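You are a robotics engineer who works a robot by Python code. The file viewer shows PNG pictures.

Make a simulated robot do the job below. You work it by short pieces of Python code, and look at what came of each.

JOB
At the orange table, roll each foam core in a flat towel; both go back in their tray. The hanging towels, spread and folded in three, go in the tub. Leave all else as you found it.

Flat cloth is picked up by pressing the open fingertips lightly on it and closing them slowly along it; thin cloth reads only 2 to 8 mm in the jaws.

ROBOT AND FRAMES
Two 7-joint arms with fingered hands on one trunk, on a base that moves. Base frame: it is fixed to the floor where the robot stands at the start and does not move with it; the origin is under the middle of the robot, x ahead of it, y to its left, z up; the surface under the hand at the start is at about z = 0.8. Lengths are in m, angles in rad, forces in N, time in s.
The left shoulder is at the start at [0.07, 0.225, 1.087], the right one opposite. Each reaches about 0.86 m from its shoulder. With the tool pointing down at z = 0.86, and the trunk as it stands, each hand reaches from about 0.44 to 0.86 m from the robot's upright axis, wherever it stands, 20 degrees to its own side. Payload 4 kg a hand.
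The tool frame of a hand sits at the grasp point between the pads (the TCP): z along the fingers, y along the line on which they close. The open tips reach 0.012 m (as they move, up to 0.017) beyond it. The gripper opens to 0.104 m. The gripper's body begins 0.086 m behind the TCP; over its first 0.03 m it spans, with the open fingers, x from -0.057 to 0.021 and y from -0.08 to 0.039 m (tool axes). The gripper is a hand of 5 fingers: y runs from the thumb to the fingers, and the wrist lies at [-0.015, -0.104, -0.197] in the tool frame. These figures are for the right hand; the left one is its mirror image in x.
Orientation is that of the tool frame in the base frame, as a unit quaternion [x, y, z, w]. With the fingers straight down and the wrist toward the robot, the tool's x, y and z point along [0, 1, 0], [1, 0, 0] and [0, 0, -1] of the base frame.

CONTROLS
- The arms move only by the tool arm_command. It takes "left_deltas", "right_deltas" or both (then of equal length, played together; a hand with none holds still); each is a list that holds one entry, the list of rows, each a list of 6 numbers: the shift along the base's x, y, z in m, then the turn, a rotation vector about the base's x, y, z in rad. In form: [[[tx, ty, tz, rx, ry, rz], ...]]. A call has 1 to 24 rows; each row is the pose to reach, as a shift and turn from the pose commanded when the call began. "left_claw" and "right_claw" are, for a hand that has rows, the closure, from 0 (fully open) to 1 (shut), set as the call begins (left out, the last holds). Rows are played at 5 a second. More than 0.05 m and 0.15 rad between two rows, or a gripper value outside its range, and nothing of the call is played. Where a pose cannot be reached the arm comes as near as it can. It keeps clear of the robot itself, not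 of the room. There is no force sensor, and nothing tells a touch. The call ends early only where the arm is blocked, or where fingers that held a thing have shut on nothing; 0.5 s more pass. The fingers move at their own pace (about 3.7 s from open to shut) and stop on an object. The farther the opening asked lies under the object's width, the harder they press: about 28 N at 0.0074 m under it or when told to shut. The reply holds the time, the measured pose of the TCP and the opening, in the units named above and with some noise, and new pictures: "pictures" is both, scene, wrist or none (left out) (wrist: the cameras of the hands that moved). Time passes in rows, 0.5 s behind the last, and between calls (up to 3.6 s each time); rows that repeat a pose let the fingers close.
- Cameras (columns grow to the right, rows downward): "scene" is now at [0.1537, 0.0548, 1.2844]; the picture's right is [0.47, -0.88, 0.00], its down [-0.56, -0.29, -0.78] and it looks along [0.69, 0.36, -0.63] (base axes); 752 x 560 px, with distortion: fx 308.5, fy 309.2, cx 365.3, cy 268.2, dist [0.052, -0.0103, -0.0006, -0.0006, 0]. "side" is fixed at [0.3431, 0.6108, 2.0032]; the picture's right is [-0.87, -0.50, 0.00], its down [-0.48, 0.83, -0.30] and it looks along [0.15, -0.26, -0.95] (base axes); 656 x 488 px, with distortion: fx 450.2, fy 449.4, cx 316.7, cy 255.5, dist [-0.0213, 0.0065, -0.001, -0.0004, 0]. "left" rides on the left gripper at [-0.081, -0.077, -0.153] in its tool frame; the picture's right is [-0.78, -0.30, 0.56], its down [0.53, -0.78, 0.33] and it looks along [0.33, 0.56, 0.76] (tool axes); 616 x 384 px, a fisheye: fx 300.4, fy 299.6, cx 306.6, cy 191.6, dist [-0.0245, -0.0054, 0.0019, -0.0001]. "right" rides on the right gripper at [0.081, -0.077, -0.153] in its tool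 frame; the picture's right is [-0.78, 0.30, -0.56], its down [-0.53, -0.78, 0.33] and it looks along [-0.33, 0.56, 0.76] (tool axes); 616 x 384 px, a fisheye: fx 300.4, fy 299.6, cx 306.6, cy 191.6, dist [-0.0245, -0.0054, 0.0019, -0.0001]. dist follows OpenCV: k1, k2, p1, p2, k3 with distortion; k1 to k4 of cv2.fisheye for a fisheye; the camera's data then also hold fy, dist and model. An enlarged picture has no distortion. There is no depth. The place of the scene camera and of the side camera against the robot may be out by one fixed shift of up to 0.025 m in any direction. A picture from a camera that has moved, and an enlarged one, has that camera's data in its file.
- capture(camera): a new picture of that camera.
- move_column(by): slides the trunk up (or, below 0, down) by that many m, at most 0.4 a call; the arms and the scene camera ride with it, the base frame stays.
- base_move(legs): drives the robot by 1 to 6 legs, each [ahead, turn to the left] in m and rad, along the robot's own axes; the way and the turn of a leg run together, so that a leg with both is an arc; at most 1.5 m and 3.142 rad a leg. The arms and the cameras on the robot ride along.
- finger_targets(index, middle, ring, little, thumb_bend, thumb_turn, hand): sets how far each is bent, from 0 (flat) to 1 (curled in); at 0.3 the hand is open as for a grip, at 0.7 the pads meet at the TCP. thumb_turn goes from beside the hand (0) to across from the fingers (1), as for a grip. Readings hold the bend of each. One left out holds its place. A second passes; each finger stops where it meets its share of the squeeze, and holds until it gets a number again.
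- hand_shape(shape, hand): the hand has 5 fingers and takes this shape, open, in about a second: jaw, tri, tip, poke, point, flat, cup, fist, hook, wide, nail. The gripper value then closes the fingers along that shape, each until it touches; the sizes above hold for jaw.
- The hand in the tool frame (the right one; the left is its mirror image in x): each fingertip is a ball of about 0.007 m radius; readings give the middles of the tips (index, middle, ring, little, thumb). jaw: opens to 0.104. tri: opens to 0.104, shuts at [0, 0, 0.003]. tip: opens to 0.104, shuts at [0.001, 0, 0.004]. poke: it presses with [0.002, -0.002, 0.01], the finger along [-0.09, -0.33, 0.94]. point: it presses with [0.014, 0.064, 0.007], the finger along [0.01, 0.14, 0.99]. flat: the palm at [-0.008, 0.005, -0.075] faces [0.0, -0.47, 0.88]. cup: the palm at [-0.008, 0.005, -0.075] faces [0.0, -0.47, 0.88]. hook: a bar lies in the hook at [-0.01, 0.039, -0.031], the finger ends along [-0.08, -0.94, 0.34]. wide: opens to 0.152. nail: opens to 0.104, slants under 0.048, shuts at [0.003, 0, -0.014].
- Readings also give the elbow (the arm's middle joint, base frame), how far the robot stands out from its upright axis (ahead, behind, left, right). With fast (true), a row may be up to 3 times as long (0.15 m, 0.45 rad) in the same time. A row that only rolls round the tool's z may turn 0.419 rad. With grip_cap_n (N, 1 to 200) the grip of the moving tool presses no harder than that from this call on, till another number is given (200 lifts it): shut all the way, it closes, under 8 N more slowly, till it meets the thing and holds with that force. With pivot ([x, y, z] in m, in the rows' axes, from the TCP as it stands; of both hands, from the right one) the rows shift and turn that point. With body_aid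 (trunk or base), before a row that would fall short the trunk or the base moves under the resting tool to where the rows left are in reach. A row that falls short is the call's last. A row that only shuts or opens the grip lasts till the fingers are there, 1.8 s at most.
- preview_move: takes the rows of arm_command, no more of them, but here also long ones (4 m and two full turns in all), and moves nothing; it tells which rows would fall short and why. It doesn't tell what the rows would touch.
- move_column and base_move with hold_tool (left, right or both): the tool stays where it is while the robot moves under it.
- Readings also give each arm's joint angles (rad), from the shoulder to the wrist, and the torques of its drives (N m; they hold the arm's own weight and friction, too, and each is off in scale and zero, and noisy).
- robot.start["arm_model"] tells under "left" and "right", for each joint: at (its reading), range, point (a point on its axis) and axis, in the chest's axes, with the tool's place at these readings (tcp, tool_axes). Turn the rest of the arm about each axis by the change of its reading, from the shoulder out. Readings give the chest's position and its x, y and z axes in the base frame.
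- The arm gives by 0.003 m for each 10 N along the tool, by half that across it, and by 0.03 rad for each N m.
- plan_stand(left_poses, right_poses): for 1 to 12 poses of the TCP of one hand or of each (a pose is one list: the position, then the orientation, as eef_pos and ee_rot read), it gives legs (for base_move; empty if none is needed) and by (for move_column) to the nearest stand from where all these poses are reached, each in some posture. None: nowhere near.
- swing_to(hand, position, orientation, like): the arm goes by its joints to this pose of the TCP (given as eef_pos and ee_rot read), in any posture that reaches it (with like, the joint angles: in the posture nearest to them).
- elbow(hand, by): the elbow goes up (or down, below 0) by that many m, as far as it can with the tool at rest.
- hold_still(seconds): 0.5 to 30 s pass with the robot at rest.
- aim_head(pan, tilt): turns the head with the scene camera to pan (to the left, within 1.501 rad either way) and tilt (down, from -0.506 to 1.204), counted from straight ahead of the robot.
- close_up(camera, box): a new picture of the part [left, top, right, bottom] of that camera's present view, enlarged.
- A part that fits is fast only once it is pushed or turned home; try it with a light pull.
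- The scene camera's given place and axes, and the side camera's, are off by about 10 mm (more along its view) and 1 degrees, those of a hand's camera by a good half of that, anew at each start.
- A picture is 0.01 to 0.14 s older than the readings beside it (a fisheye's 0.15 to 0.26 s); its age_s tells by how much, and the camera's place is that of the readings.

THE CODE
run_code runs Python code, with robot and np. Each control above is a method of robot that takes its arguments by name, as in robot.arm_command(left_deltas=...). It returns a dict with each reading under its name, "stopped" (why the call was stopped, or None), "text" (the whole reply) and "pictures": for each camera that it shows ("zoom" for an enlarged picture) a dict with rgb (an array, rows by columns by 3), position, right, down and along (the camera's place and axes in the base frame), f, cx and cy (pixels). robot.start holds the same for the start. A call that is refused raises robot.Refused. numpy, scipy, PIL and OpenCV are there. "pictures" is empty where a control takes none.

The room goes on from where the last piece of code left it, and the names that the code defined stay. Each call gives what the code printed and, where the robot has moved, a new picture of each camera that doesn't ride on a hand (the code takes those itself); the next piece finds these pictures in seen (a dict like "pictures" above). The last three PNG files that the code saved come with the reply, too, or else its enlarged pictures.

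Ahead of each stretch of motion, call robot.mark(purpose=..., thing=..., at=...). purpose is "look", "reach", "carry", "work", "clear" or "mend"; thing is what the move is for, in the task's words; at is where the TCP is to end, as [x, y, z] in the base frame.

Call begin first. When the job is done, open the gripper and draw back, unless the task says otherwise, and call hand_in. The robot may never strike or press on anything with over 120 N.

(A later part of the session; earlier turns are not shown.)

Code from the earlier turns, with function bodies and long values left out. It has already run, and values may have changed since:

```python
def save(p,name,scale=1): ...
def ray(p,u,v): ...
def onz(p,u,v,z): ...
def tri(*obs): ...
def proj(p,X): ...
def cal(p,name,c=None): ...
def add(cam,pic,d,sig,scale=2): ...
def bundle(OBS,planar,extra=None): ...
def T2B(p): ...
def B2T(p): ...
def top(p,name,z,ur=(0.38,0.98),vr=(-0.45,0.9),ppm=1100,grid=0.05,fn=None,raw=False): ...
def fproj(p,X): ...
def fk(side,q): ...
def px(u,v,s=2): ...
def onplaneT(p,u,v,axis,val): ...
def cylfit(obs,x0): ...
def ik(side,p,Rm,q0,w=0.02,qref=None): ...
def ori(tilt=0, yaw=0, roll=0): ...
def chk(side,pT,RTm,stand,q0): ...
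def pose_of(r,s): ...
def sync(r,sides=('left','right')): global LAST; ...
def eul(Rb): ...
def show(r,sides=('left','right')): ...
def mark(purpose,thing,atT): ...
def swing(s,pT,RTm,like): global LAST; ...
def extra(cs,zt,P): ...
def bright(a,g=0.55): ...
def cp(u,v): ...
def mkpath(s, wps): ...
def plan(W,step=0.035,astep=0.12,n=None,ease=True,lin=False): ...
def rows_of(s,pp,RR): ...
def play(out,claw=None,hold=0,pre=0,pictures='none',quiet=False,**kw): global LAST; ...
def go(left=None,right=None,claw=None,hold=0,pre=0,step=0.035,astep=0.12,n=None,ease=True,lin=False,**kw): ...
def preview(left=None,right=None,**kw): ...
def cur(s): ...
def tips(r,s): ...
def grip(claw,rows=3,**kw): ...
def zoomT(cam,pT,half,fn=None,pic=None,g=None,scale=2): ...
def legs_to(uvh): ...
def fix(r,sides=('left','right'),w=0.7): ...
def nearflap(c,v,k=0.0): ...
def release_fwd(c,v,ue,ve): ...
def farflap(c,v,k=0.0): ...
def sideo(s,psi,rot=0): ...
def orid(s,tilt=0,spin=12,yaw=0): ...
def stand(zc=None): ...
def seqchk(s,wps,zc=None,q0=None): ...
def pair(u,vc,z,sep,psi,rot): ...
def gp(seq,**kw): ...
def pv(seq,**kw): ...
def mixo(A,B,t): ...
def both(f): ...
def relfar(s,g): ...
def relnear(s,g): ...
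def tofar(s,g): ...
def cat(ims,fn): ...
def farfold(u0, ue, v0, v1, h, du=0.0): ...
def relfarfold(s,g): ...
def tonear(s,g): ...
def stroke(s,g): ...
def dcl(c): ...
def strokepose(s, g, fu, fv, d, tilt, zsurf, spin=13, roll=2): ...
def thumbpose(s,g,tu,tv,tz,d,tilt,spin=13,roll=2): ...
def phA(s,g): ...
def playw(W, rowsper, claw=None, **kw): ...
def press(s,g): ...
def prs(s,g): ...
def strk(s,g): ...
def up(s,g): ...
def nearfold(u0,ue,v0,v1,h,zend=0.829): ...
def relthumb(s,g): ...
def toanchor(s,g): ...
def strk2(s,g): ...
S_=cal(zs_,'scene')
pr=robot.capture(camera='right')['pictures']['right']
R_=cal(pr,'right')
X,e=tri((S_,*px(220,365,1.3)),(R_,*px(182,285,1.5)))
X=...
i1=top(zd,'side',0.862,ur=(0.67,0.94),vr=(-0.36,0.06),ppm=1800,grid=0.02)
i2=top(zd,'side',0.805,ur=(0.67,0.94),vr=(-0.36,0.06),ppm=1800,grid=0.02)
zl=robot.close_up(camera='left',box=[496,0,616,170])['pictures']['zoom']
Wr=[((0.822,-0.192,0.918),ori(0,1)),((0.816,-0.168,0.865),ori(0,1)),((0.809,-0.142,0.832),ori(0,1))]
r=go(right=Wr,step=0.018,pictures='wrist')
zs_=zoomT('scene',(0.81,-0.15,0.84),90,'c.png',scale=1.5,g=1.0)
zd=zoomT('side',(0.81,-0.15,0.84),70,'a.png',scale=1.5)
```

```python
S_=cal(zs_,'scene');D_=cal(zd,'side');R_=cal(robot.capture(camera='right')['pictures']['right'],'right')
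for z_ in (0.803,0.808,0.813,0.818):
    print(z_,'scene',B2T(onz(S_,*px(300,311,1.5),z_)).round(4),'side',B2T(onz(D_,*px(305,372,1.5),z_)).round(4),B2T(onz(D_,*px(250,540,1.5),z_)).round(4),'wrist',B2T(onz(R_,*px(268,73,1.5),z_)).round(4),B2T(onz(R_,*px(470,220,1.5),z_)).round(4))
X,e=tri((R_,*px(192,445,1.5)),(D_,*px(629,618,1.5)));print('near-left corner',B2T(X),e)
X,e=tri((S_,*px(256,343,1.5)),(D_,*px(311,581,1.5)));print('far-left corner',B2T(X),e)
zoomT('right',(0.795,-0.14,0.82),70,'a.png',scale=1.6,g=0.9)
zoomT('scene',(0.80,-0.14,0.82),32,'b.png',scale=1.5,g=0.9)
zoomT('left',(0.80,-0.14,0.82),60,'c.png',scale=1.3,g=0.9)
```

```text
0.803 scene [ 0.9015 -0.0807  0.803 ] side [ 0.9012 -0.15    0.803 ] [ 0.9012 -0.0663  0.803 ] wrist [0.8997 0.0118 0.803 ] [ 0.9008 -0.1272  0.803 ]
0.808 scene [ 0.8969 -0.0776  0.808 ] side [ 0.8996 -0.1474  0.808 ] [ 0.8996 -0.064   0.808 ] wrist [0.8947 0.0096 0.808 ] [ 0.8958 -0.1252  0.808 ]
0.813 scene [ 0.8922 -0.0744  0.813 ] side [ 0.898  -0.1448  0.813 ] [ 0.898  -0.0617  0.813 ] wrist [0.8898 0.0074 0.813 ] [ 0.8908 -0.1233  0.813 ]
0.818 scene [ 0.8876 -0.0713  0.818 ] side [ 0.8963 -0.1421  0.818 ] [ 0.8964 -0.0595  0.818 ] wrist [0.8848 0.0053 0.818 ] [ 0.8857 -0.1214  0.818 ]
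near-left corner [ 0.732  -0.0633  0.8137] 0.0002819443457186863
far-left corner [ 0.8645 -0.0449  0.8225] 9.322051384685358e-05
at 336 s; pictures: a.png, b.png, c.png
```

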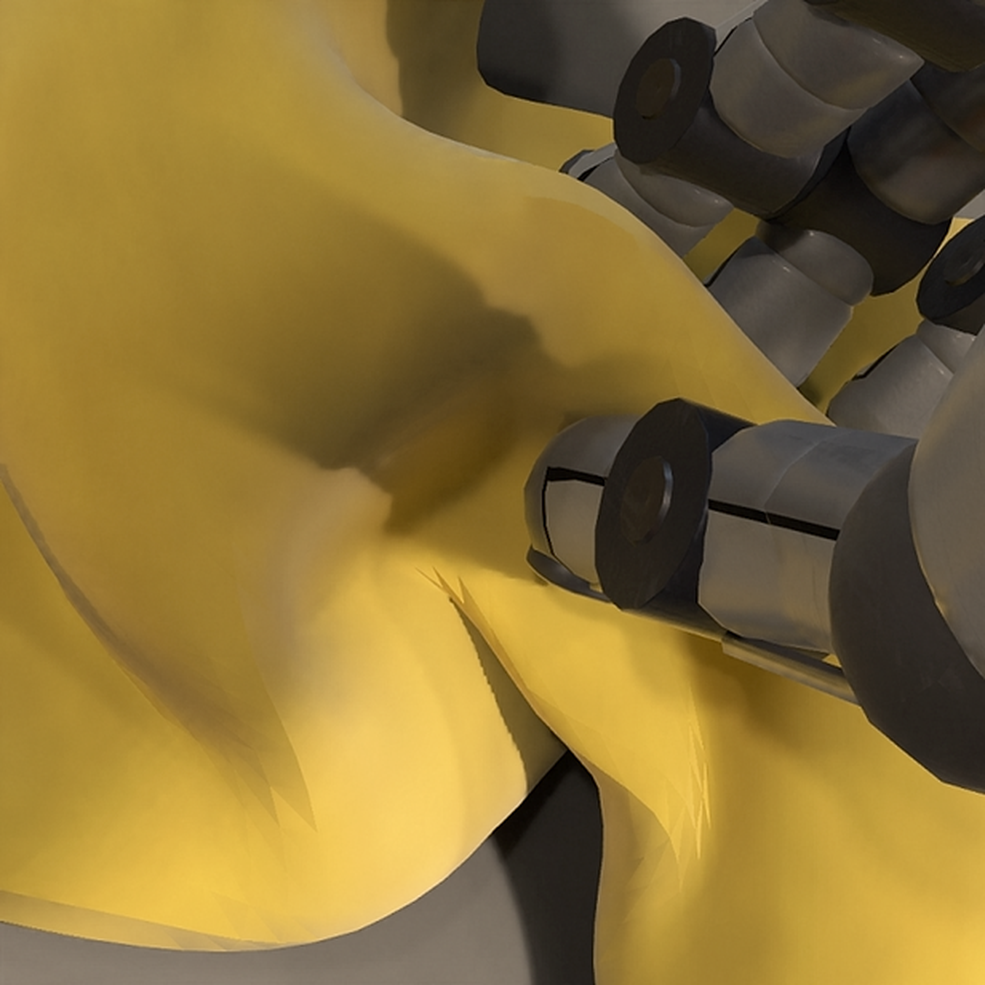

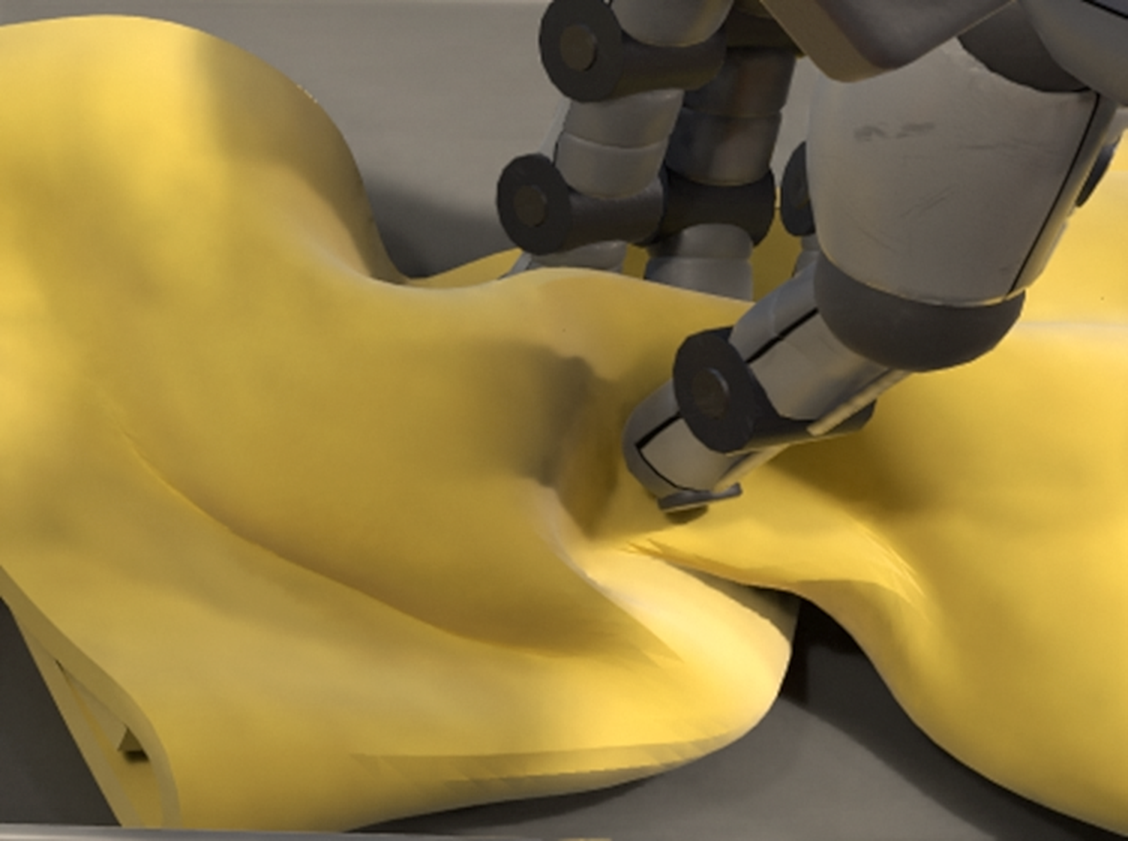

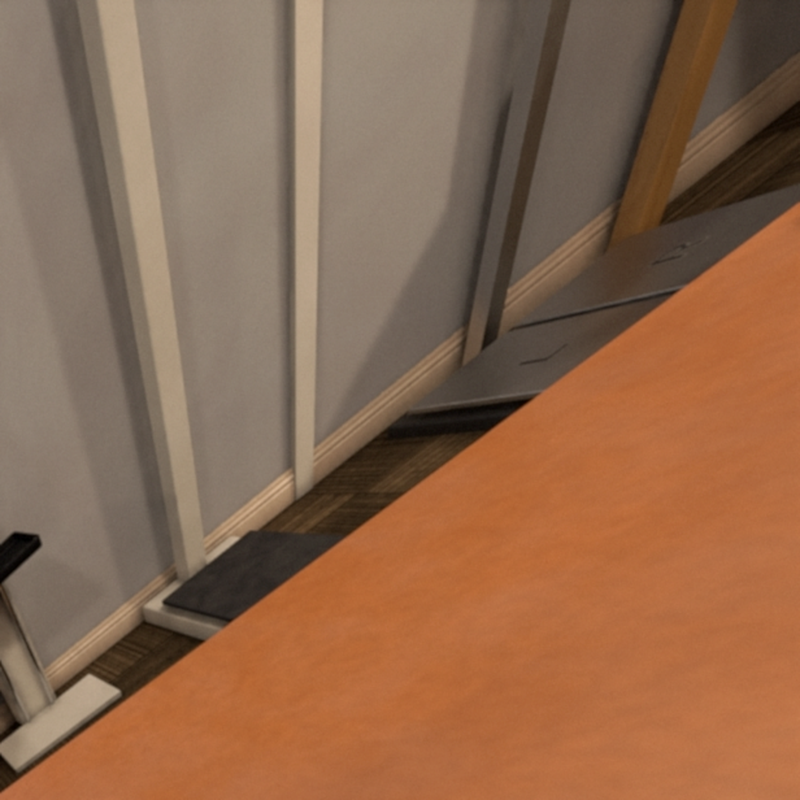

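```python
mark('clear','folded yellow towel in the tub',(0.807,-0.15,0.826))
r=playw({'right':[((0.809,-0.152,0.838),ori(0,1)),((0.808,-0.156,0.829),ori(0,1)),((0.807,-0.156,0.825),ori(0,1))]},[2,4,6],claw={'right':0.28},pictures='wrist')
print(tips(r,'right').round(4))
save(robot.capture(camera='right')['pictures']['right'],'b.png',1.5)
zs_=zoomT('scene',(0.81,-0.15,0.83),80,'c.png',scale=1.5,g=1.0)
zd=zoomT('side',(0.81,-0.15,0.83),65,'a.png',scale=1.5)
```

```text
note: ["right joints allow a turn about the tool's z of: [1.571, -0.524]"]
rows 12
t 338.7 stopped None chest [0.0546, 0.3404, 1.2509]
  right T [ 0.8077 -0.1562  0.8268] tilt/yaw/roll [ 0.1  0.9 -0.1] err [ 0.0007 -0.0002  0.0018] open 0.0713 
    q [0.707, 0.745, -0.543, 0.904, 0.998, -0.812, -0.168] tq [12.37, 7.97, 3.23, 3.36, 0.09, 0.39, -0.12] elbowT [ 0.4  -0.13  1.07]
[[ 0.8525 -0.1502  0.8226]
 [ 0.8519 -0.1648  0.8219]
 [ 0.8531 -0.1835  0.8269]
 [ 0.8545 -0.1979  0.8405]
 [ 0.7635 -0.1575  0.8243]]
at 339 s; pictures: scene, side, b.png, c.png, a.png
```

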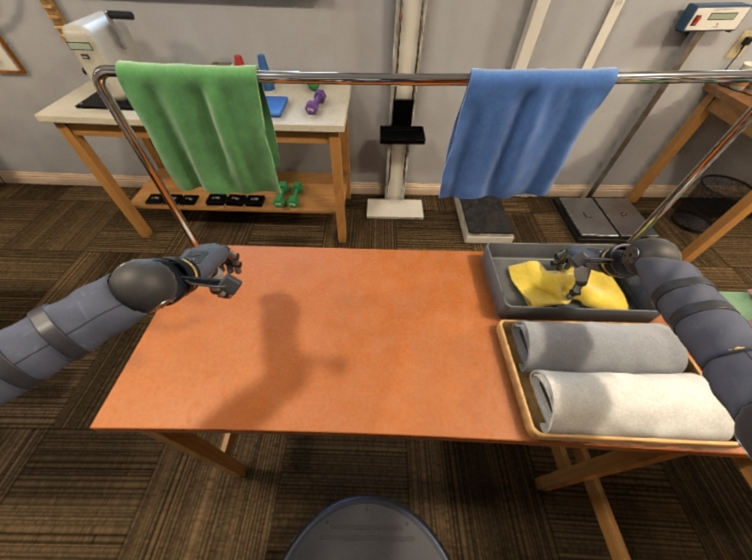

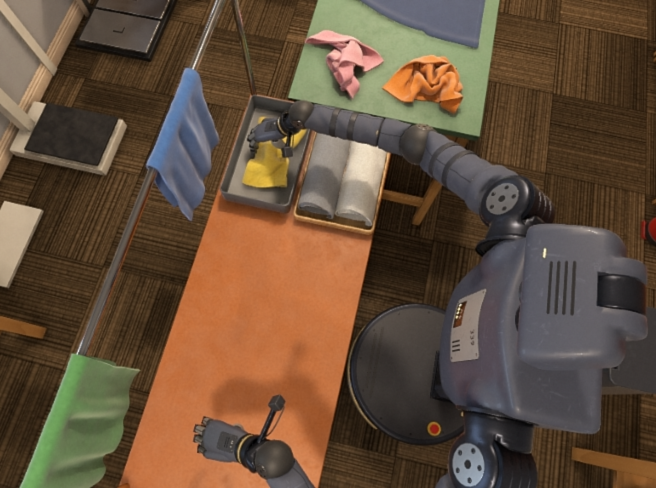

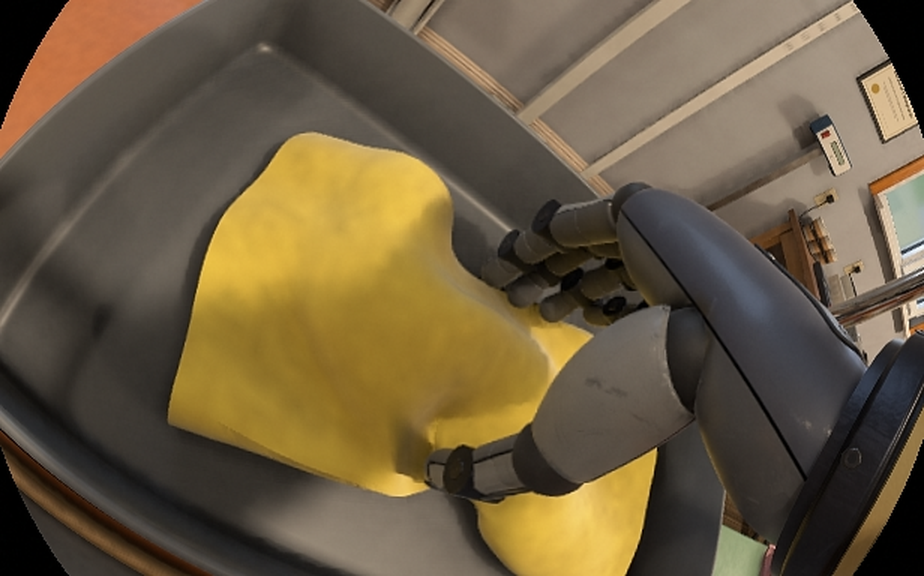

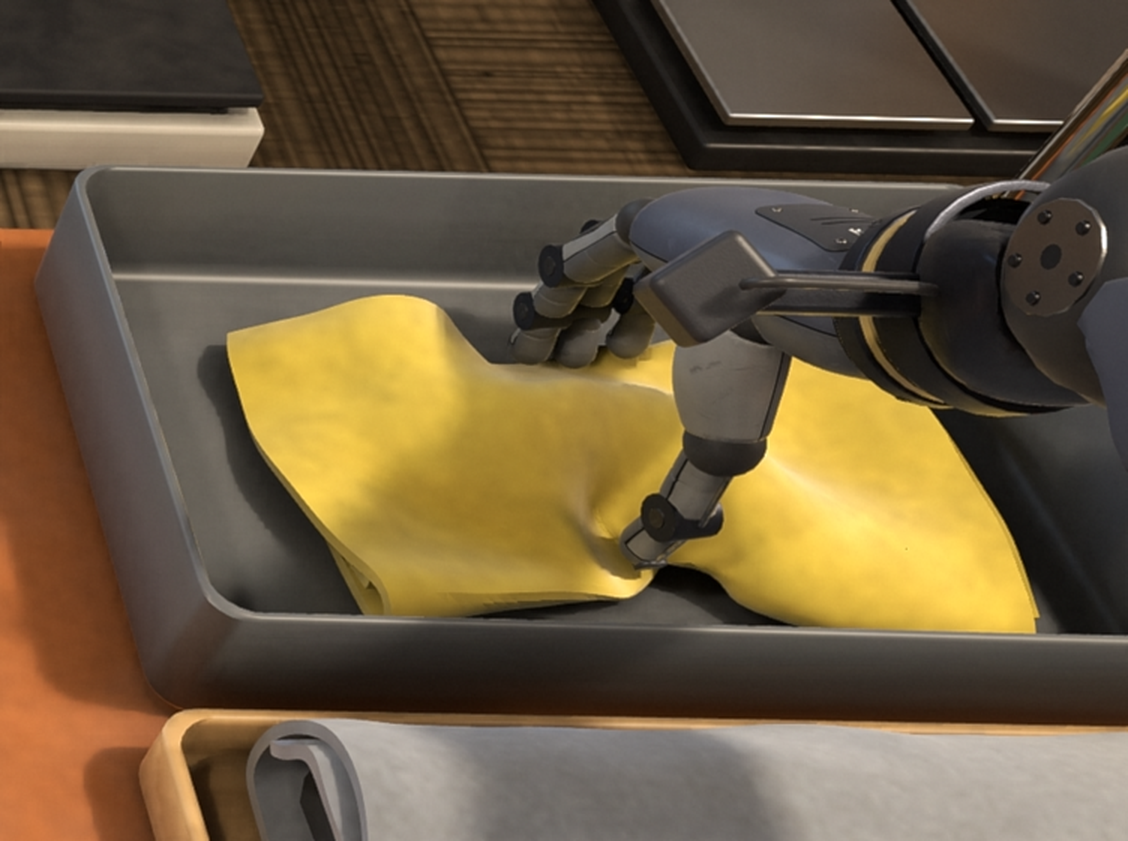

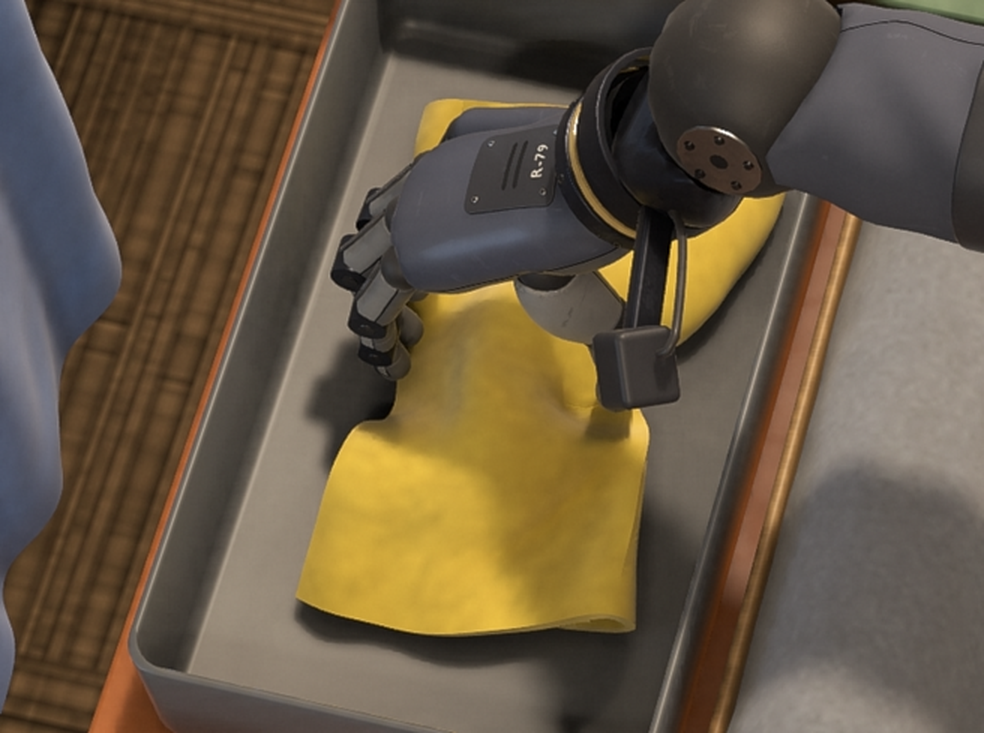

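```python
r=go(right=[((0.807,-0.15,0.862),ori(0,1)),((0.803,-0.075,0.885),ori(0,1))],claw={'right':0.15},step=0.025,pictures='wrist')
save(robot.capture(camera='right')['pictures']['right'],'b.png',1.5)
zs_=zoomT('scene',(0.81,-0.15,0.83),80,'c.png',scale=1.5,g=1.0)
zd=zoomT('side',(0.81,-0.15,0.83),65,'a.png',scale=1.5)
```

```text
note: ["right joints allow a turn about the tool's z of: [1.92, -1.047]"]
rows 7
t 340.5 stopped None chest [0.0553, 0.3403, 1.2516]
  right T [ 0.8036 -0.075   0.8851] tilt/yaw/roll [-0.1  0.9 -0.1] err [0.0006 0.     0.0001] open 0.0853 
    q [0.691, 0.787, -0.593, 1.278, 0.819, -0.995, 0.209] tq [13.45, 8.0, 4.8, 3.82, -0.04, 0.57, -0.07] elbowT [ 0.39 -0.14  1.08]
at 341 s; pictures: scene, side, b.png, c.png, a.png
```

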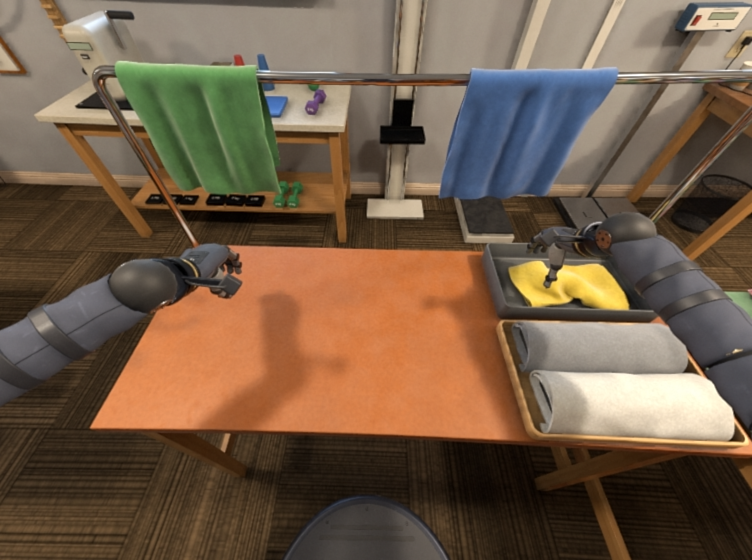

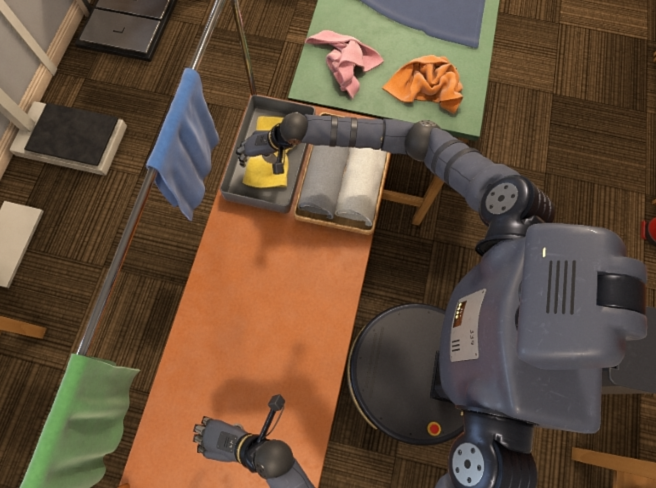

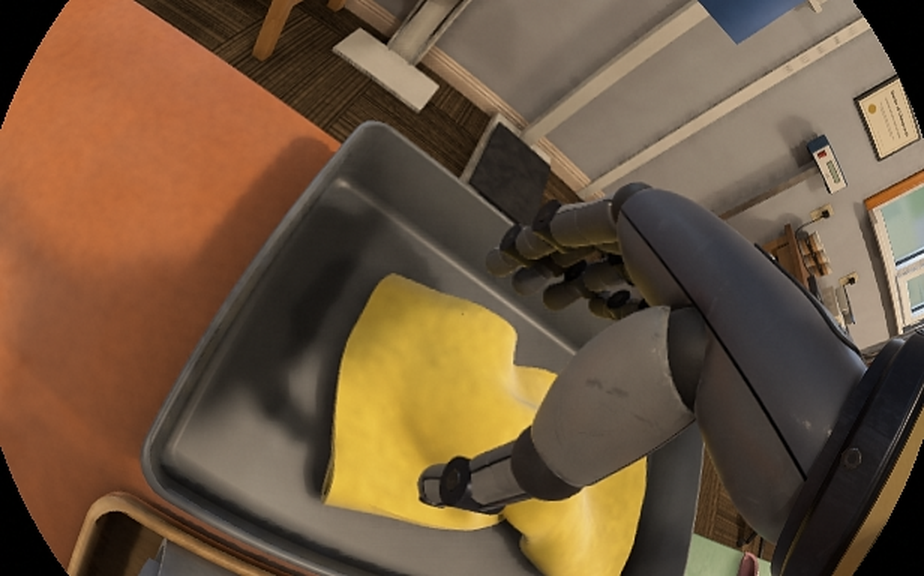

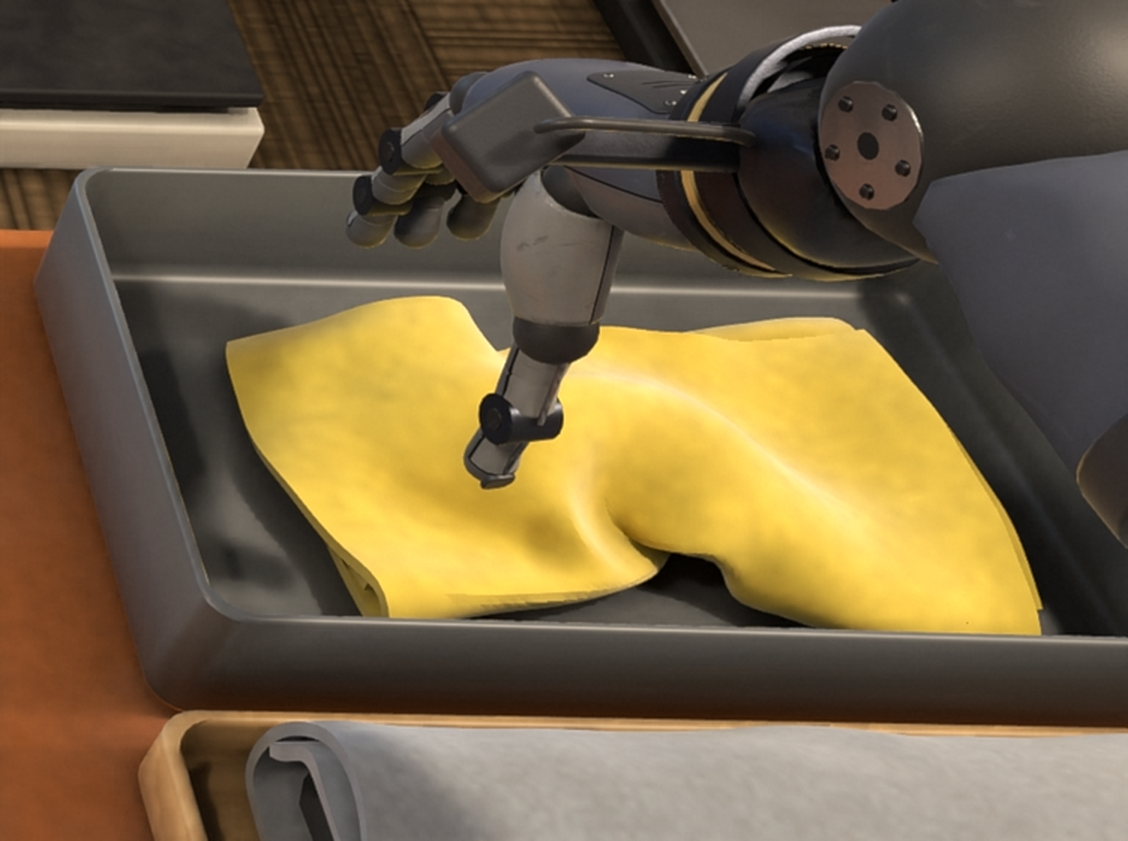

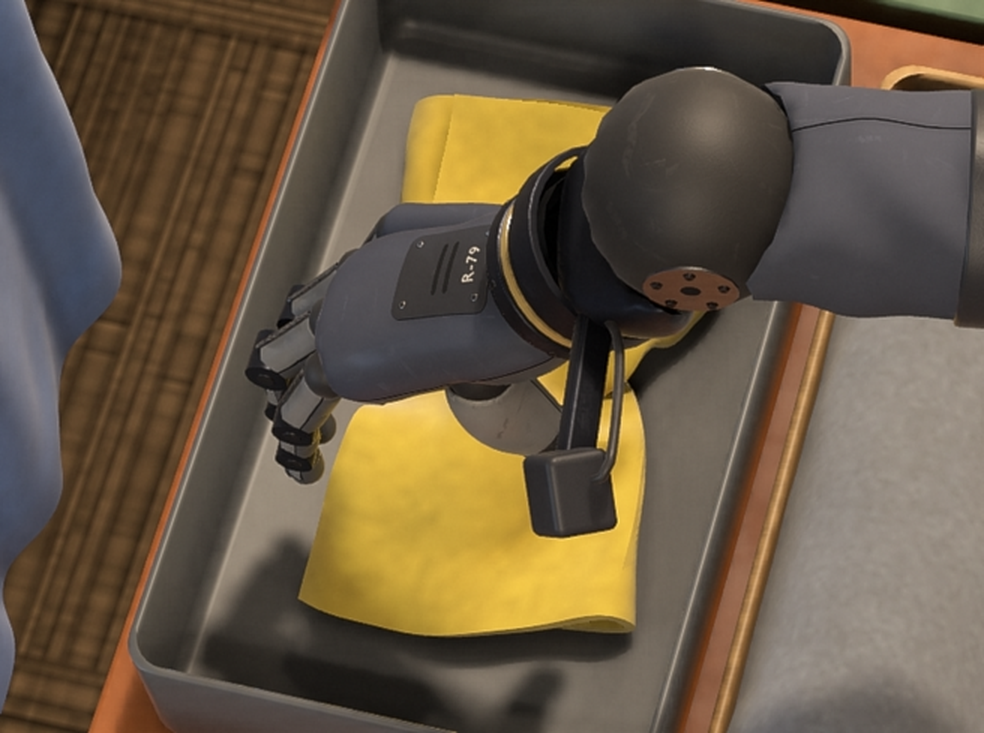

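```python
mark('work','folded yellow towel, smooth it in the tub',(0.803,-0.029,0.822))
r=go(right=[((0.803,-0.071,0.845),ori(0,6)),((0.803,-0.071,0.822),ori(0,6))],step=0.02)
ez=B2T(pose_of(r,'right')[0])[2]
print('z',ez)
zc=min(0.822,ez-0.0013) if ez<0.8232 else ez-0.0015
r=go(right=[((0.803,-0.029,zc),ori(0,-1.5))],n=6,pictures='wrist')
save(robot.capture(camera='right')['pictures']['right'],'b.png',1.5)
zs_=zoomT('scene',(0.81,-0.15,0.83),80,'c.png',scale=1.5,g=1.0)
zd=zoomT('side',(0.81,-0.15,0.83),65,'a.png',scale=1.5)
```

```text
note: ["right joints allow a turn about the tool's z of: [1.92, -0.873]"]
rows 6
t 342.2 stopped None chest [0.0548, 0.3405, 1.2516]
  right T [ 0.8042 -0.0706  0.8242] tilt/yaw/roll [0.1 6.  0.1] err [0.0012 0.0004 0.0022] open 0.0853 
    q [0.656, 0.721, -0.613, 1.121, 0.883, -0.841, 0.023] tq [12.27, 7.06, 3.45, 3.52, -0.21, 0.21, -0.06] elbowT [ 0.39 -0.12  1.06]
z 0.8242
note: ["right joints allow a turn about the tool's z of: [1.745, -1.222]"]
rows 6
t 344.0 stopped None chest [0.0549, 0.3401, 1.2516]
  right T [ 0.8038 -0.0297  0.8241] tilt/yaw/roll [-0.  -1.4  0. ] err [ 0.0008 -0.0007  0.0014] open 0.0809 
    q [0.628, 0.661, -0.618, 1.23, 0.639, -0.92, 0.342] tq [13.24, 5.59, 3.39, 4.03, 0.08, 0.34, 0.0] elbowT [ 0.39 -0.1   1.04]
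at 344 s; pictures: scene, side, b.png, c.png, a.png
```

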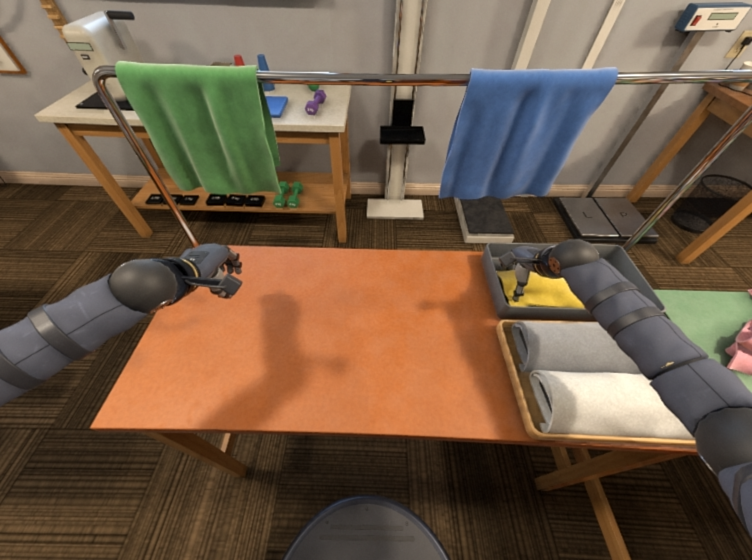

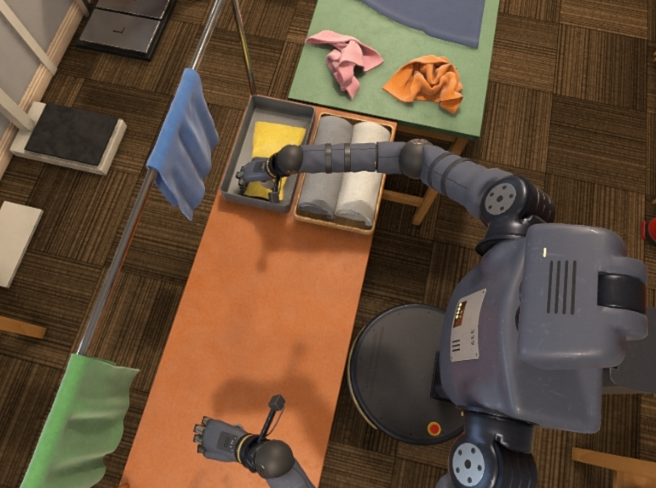

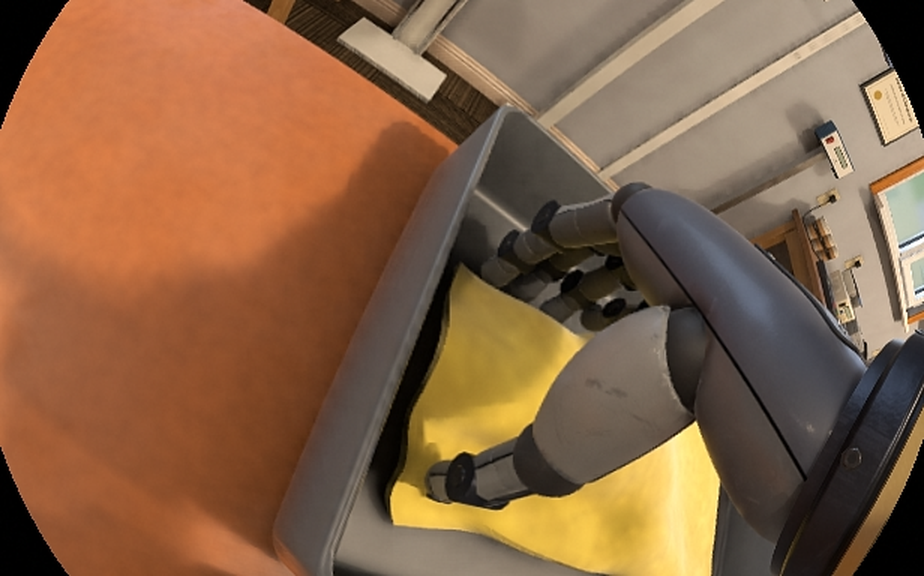

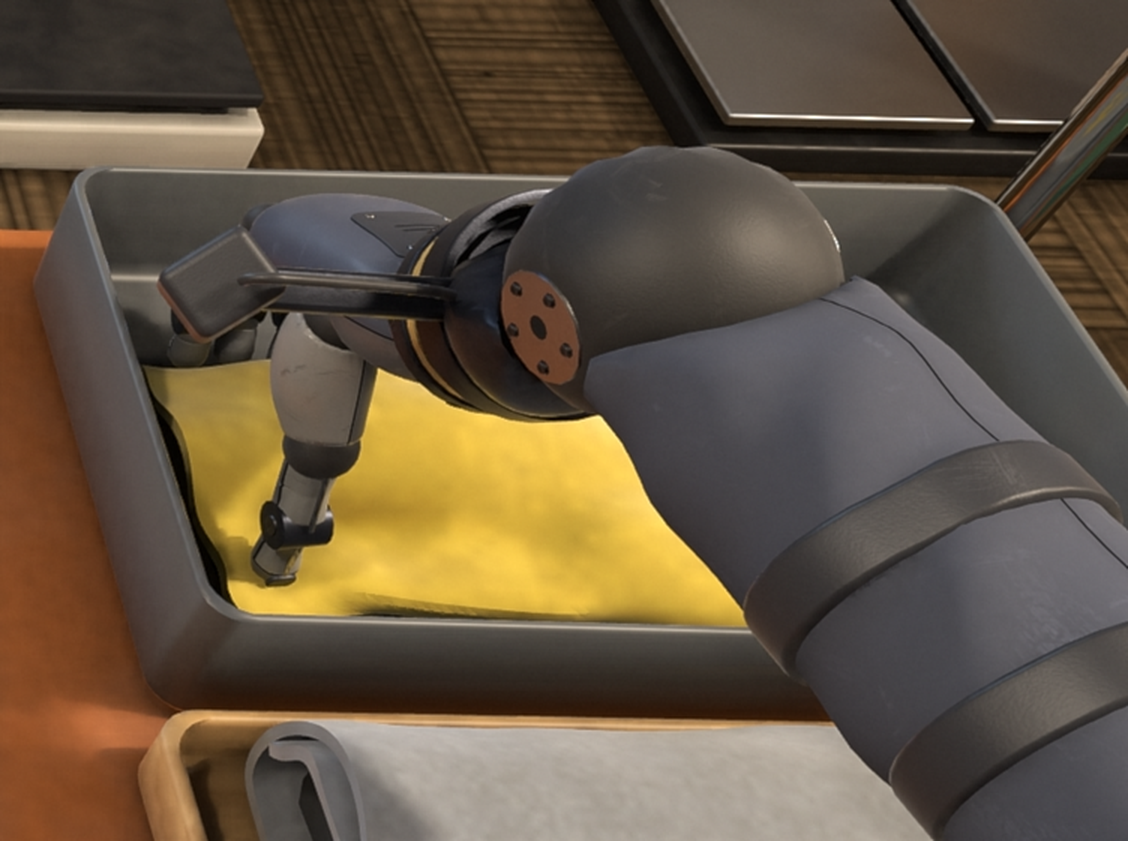

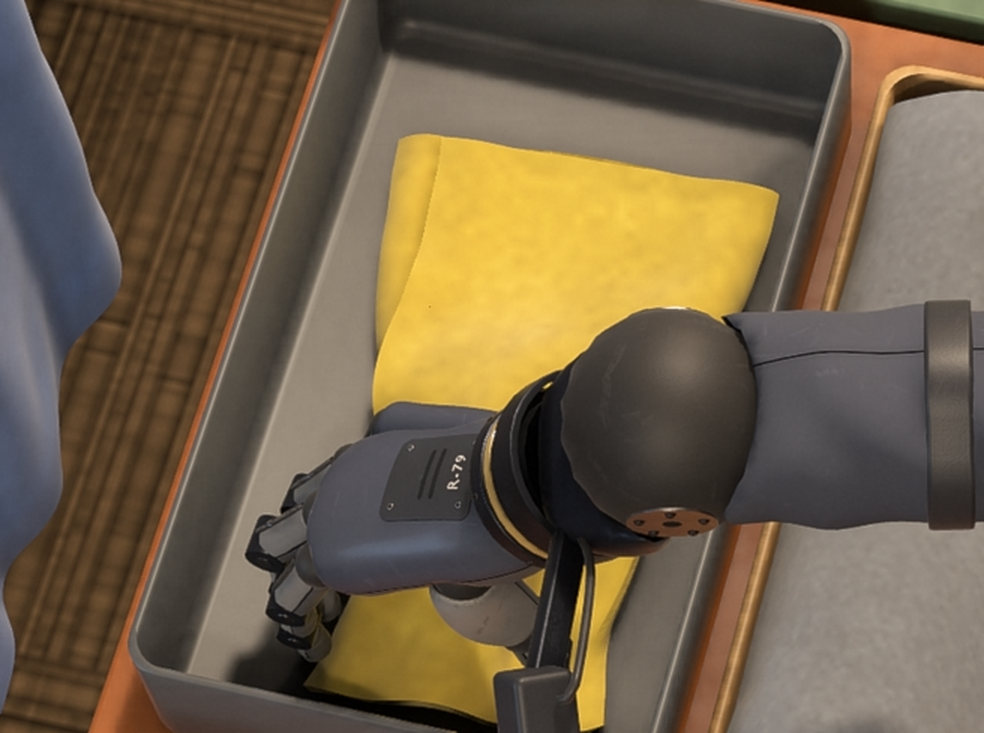

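```python
gs=zoomT('scene',(0.90,0.66,1.08),75,'a.png',scale=1.6,g=0.8)
pl=robot.capture(camera='left')['pictures']['left']
gl=robot.close_up(camera='left',box=[0,0,300,220])['pictures']['zoom'];save(bright(gl['rgb'],0.7),'b.png',1.6)
gd=robot.close_up(camera='side',box=[20,340,220,488])['pictures']['zoom'];save(bright(gd['rgb'],0.8),'c.png',1.6)
```

```text
at 344 s; pictures: a.png, b.png, c.png
```

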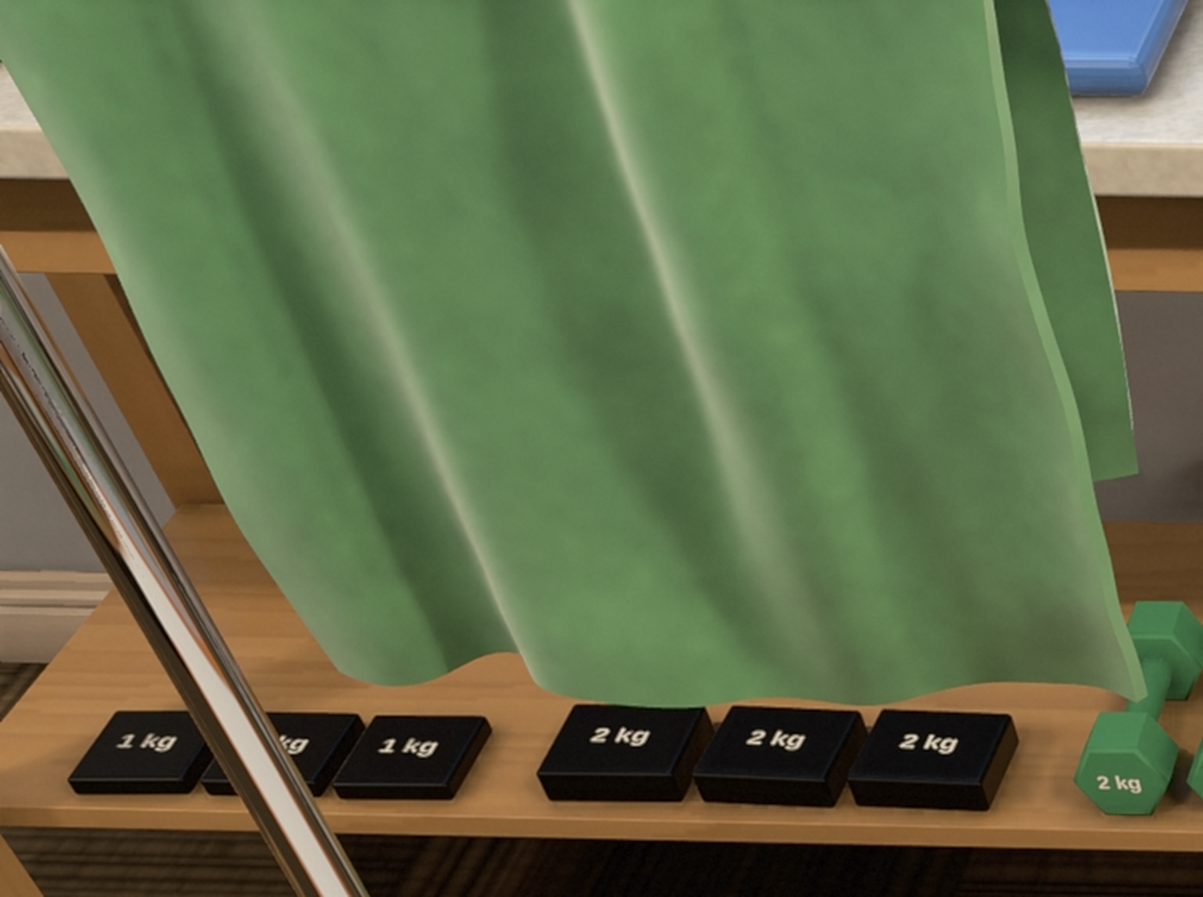

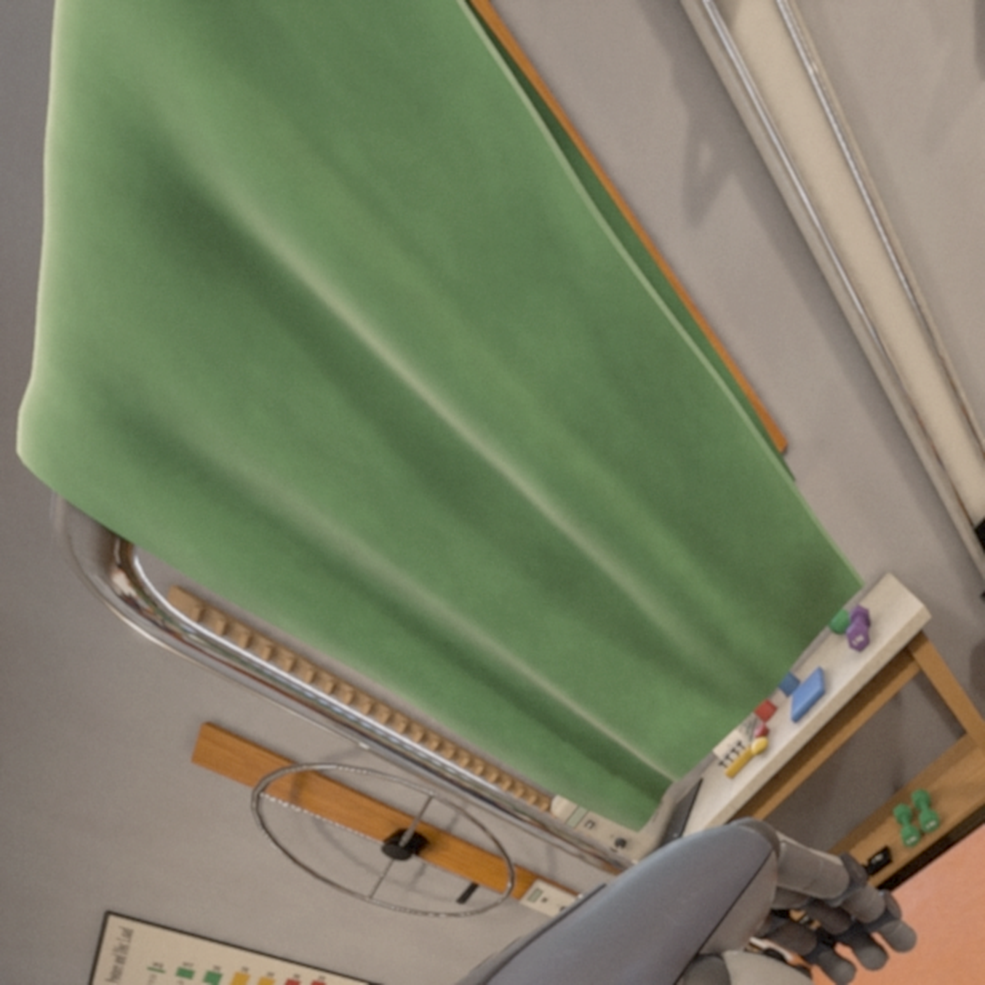

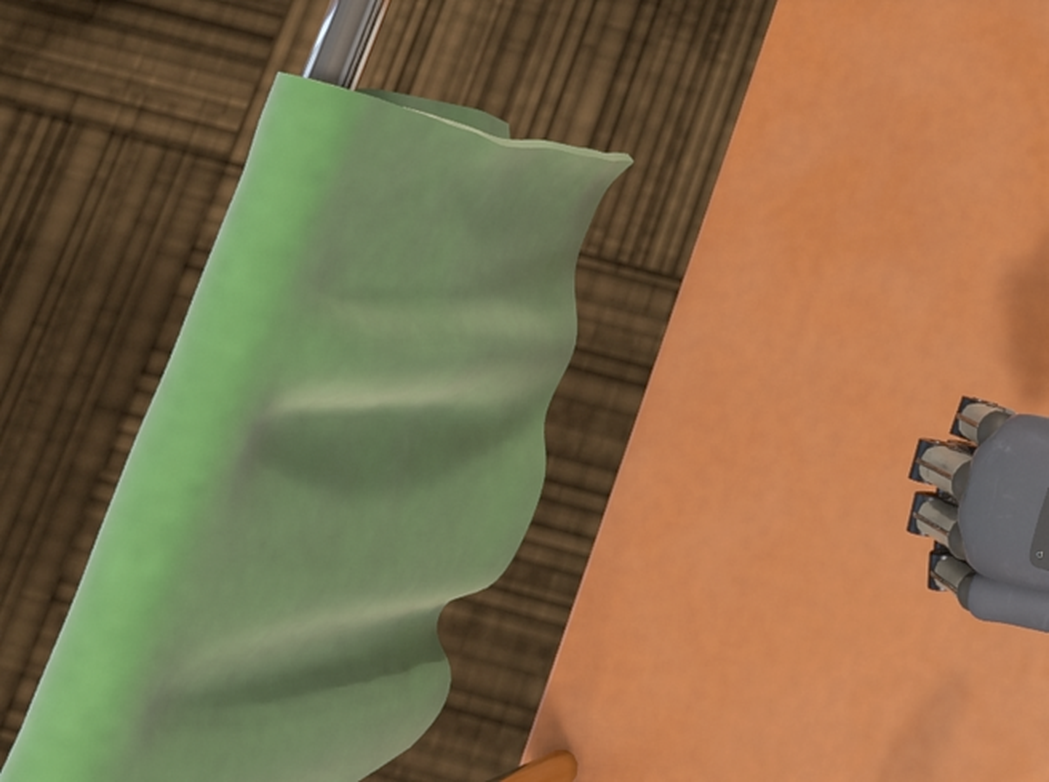

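```python
GS=cal(gs,'scene');GL=cal(gl,'left');GD=cal(gd,'side');k=1.6
X,e=tri((GS,*px(1142,698,k)),(GD,*px(633,160,k)),(GL,*px(863,584,k)));print('right corner',B2T(X),e)
X,e=tri((GS,*px(340,672,k)),(GL,*px(640,830,k)));print('left corner',B2T(X),e)
X,e=tri((GS,*px(340,672,k)),(GD,*px(412,748,k)));print('left corner',B2T(X),e)
for p in [(633,160),(600,200),(575,270),(575,340),(545,430),(540,490),(495,582),(440,610),(450,680),(435,720),(412,748)]: print(p,B2T(onz(GD,*px(*p,k),1.010)).round(4))
print('left silhouette u=.905',[onplaneT(GS,*px(*p,k),0,0.905).round(3) for p in [(340,672),(290,600),(240,530),(190,435),(110,260)]])
print('left silhouette wrist',[onplaneT(GL,*px(*p,k),0,0.905).round(3) for p in [(640,830),(560,795),(450,735),(300,645)]])
print('right silhouette',[onplaneT(GS,*px(*p,k),0,0.897).round(3) for p in [(1142,698),(1110,600),(1085,470),(1025,250)]])
print('post',[onplaneT(GS,*px(*p,k),0,0.908).round(3) for p in [(365,897),(300,897),(235,660),(168,660),(0,245),(0,370)]])
print('back flap corner',onplaneT(GS,*px(1138,472,k),0,0.92).round(3))
for zc_ in (1.25,1.17):
  for h in (1,12):
    for s,p,psi in [('left',(0.905,0.752,1.036),30),('left',(0.905,0.74,1.036),45),('right',(0.897,0.555,1.036),55),('right',(0.897,0.555,1.036),65)]:
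        q,e,el=chk(s,p,sideo(s,psi),(0.147,0.313,h,zc_),[0.6,0.3,-0.5,1.2,0,-0.3,1.9]);print(zc_,h,s,psi,q.round(2),round(e,4))
```

```text
right corner [0.896  0.5301 1.0102] 0.0009710236456814962
left corner [0.9012 0.7583 1.01  ] 0.001169025595939463
left corner [0.9049 0.7636 1.0064] 0.0008958264791861113
(633, 160) [0.8961 0.5307 1.01  ]
(600, 200) [0.9039 0.5494 1.01  ]
(575, 270) [0.9042 0.5784 1.01  ]
(575, 340) [0.8944 0.6045 1.01  ]
(545, 430) [0.8939 0.6404 1.01  ]
(540, 490) [0.8877 0.6624 1.01  ]
(495, 582) [0.893 0.699 1.01 ]
(440, 610) [0.9107 0.7139 1.01  ]
(450, 680) [0.8973 0.737  1.01  ]
(435, 720) [0.8978 0.7519 1.01  ]
(412, 748) [0.9029 0.7634 1.01  ]
left silhouette u=.905 [array([0.905, 0.763, 1.007]), array([0.905, 0.766, 1.031]), array([0.905, 0.769, 1.053]), array([0.905, 0.769, 1.081]), array([0.905, 0.766, 1.129])]
left silhouette wrist [array([0.905, 0.76 , 1.01 ]), array([0.905, 0.769, 1.058]), array([0.905, 0.771, 1.116]), array([0.905, 0.769, 1.176])]
right silhouette [array([0.897, 0.53 , 1.009]), array([0.897, 0.532, 1.041]), array([0.897, 0.53 , 1.08 ]), array([0.897, 0.531, 1.14 ])]
post [array([0.908, 0.795, 0.92 ]), array([0.908, 0.816, 0.919]), array([0.908, 0.794, 1.008]), array([0.908, 0.813, 1.007]), array([0.908, 0.794, 1.131]), array([0.908, 0.813, 1.097])]
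back flap corner [0.92  0.524 1.066]
1.25 1 left 30 [ 0.56  0.58 -0.22  1.1   0.14 -0.05  2.04] 0.0
1.25 1 left 45 [ 0.78  0.78 -0.74  0.9   0.14  0.28  2.45] 0.0
1.25 1 right 55 [ 0.85 -0.38 -0.7   0.7  -1.12 -0.42  2.98] 0.0225
1.25 1 right 65 [ 0.86 -0.38 -0.55  0.64 -1.22 -0.16  2.98] 0.0168
1.25 12 left 30 [ 0.81  0.37 -0.47  0.84  0.12  0.04  2.03] 0.0
1.25 12 left 45 [ 1.02  0.45 -0.9   0.55 -0.04  0.41  2.55] 0.0001
1.25 12 right 55 [ 0.71 -0.35 -0.27  0.84 -1.5  -0.32  2.98] 0.0012
1.25 12 right 65 [ 0.71 -0.37 -0.06  0.85 -0.33 -0.04  1.66] 0.0
1.17 1 left 30 [ 0.62  0.68 -0.27  1.27  0.23 -0.24  2.05] 0.0
1.17 1 left 45 [ 0.92  0.93 -0.92  1.09  0.27  0.13  2.49] 0.0
1.17 1 right 55 [ 1.   -0.38 -0.82  0.69 -0.93 -0.51  2.98] 0.0025
1.17 1 right 65 [ 0.96 -0.38 -0.6   0.69 -0.84 -0.22  2.7 ] 0.0002
1.17 12 left 30 [ 0.86  0.46 -0.52  1.04  0.24 -0.17  2.01] 0.0
1.17 12 left 45 [ 1.14  0.61 -1.13  0.83  0.13  0.22  2.63] 0.0
1.17 12 right 55 [ 0.78 -0.26 -0.45  1.03 -0.91 -0.5   2.56] 0.0
1.17 12 right 65 [ 0.76 -0.26 -0.31  1.05 -0.41 -0.31  1.99] 0.0
at 344 s; pictures: none, as the robot has not moved
```

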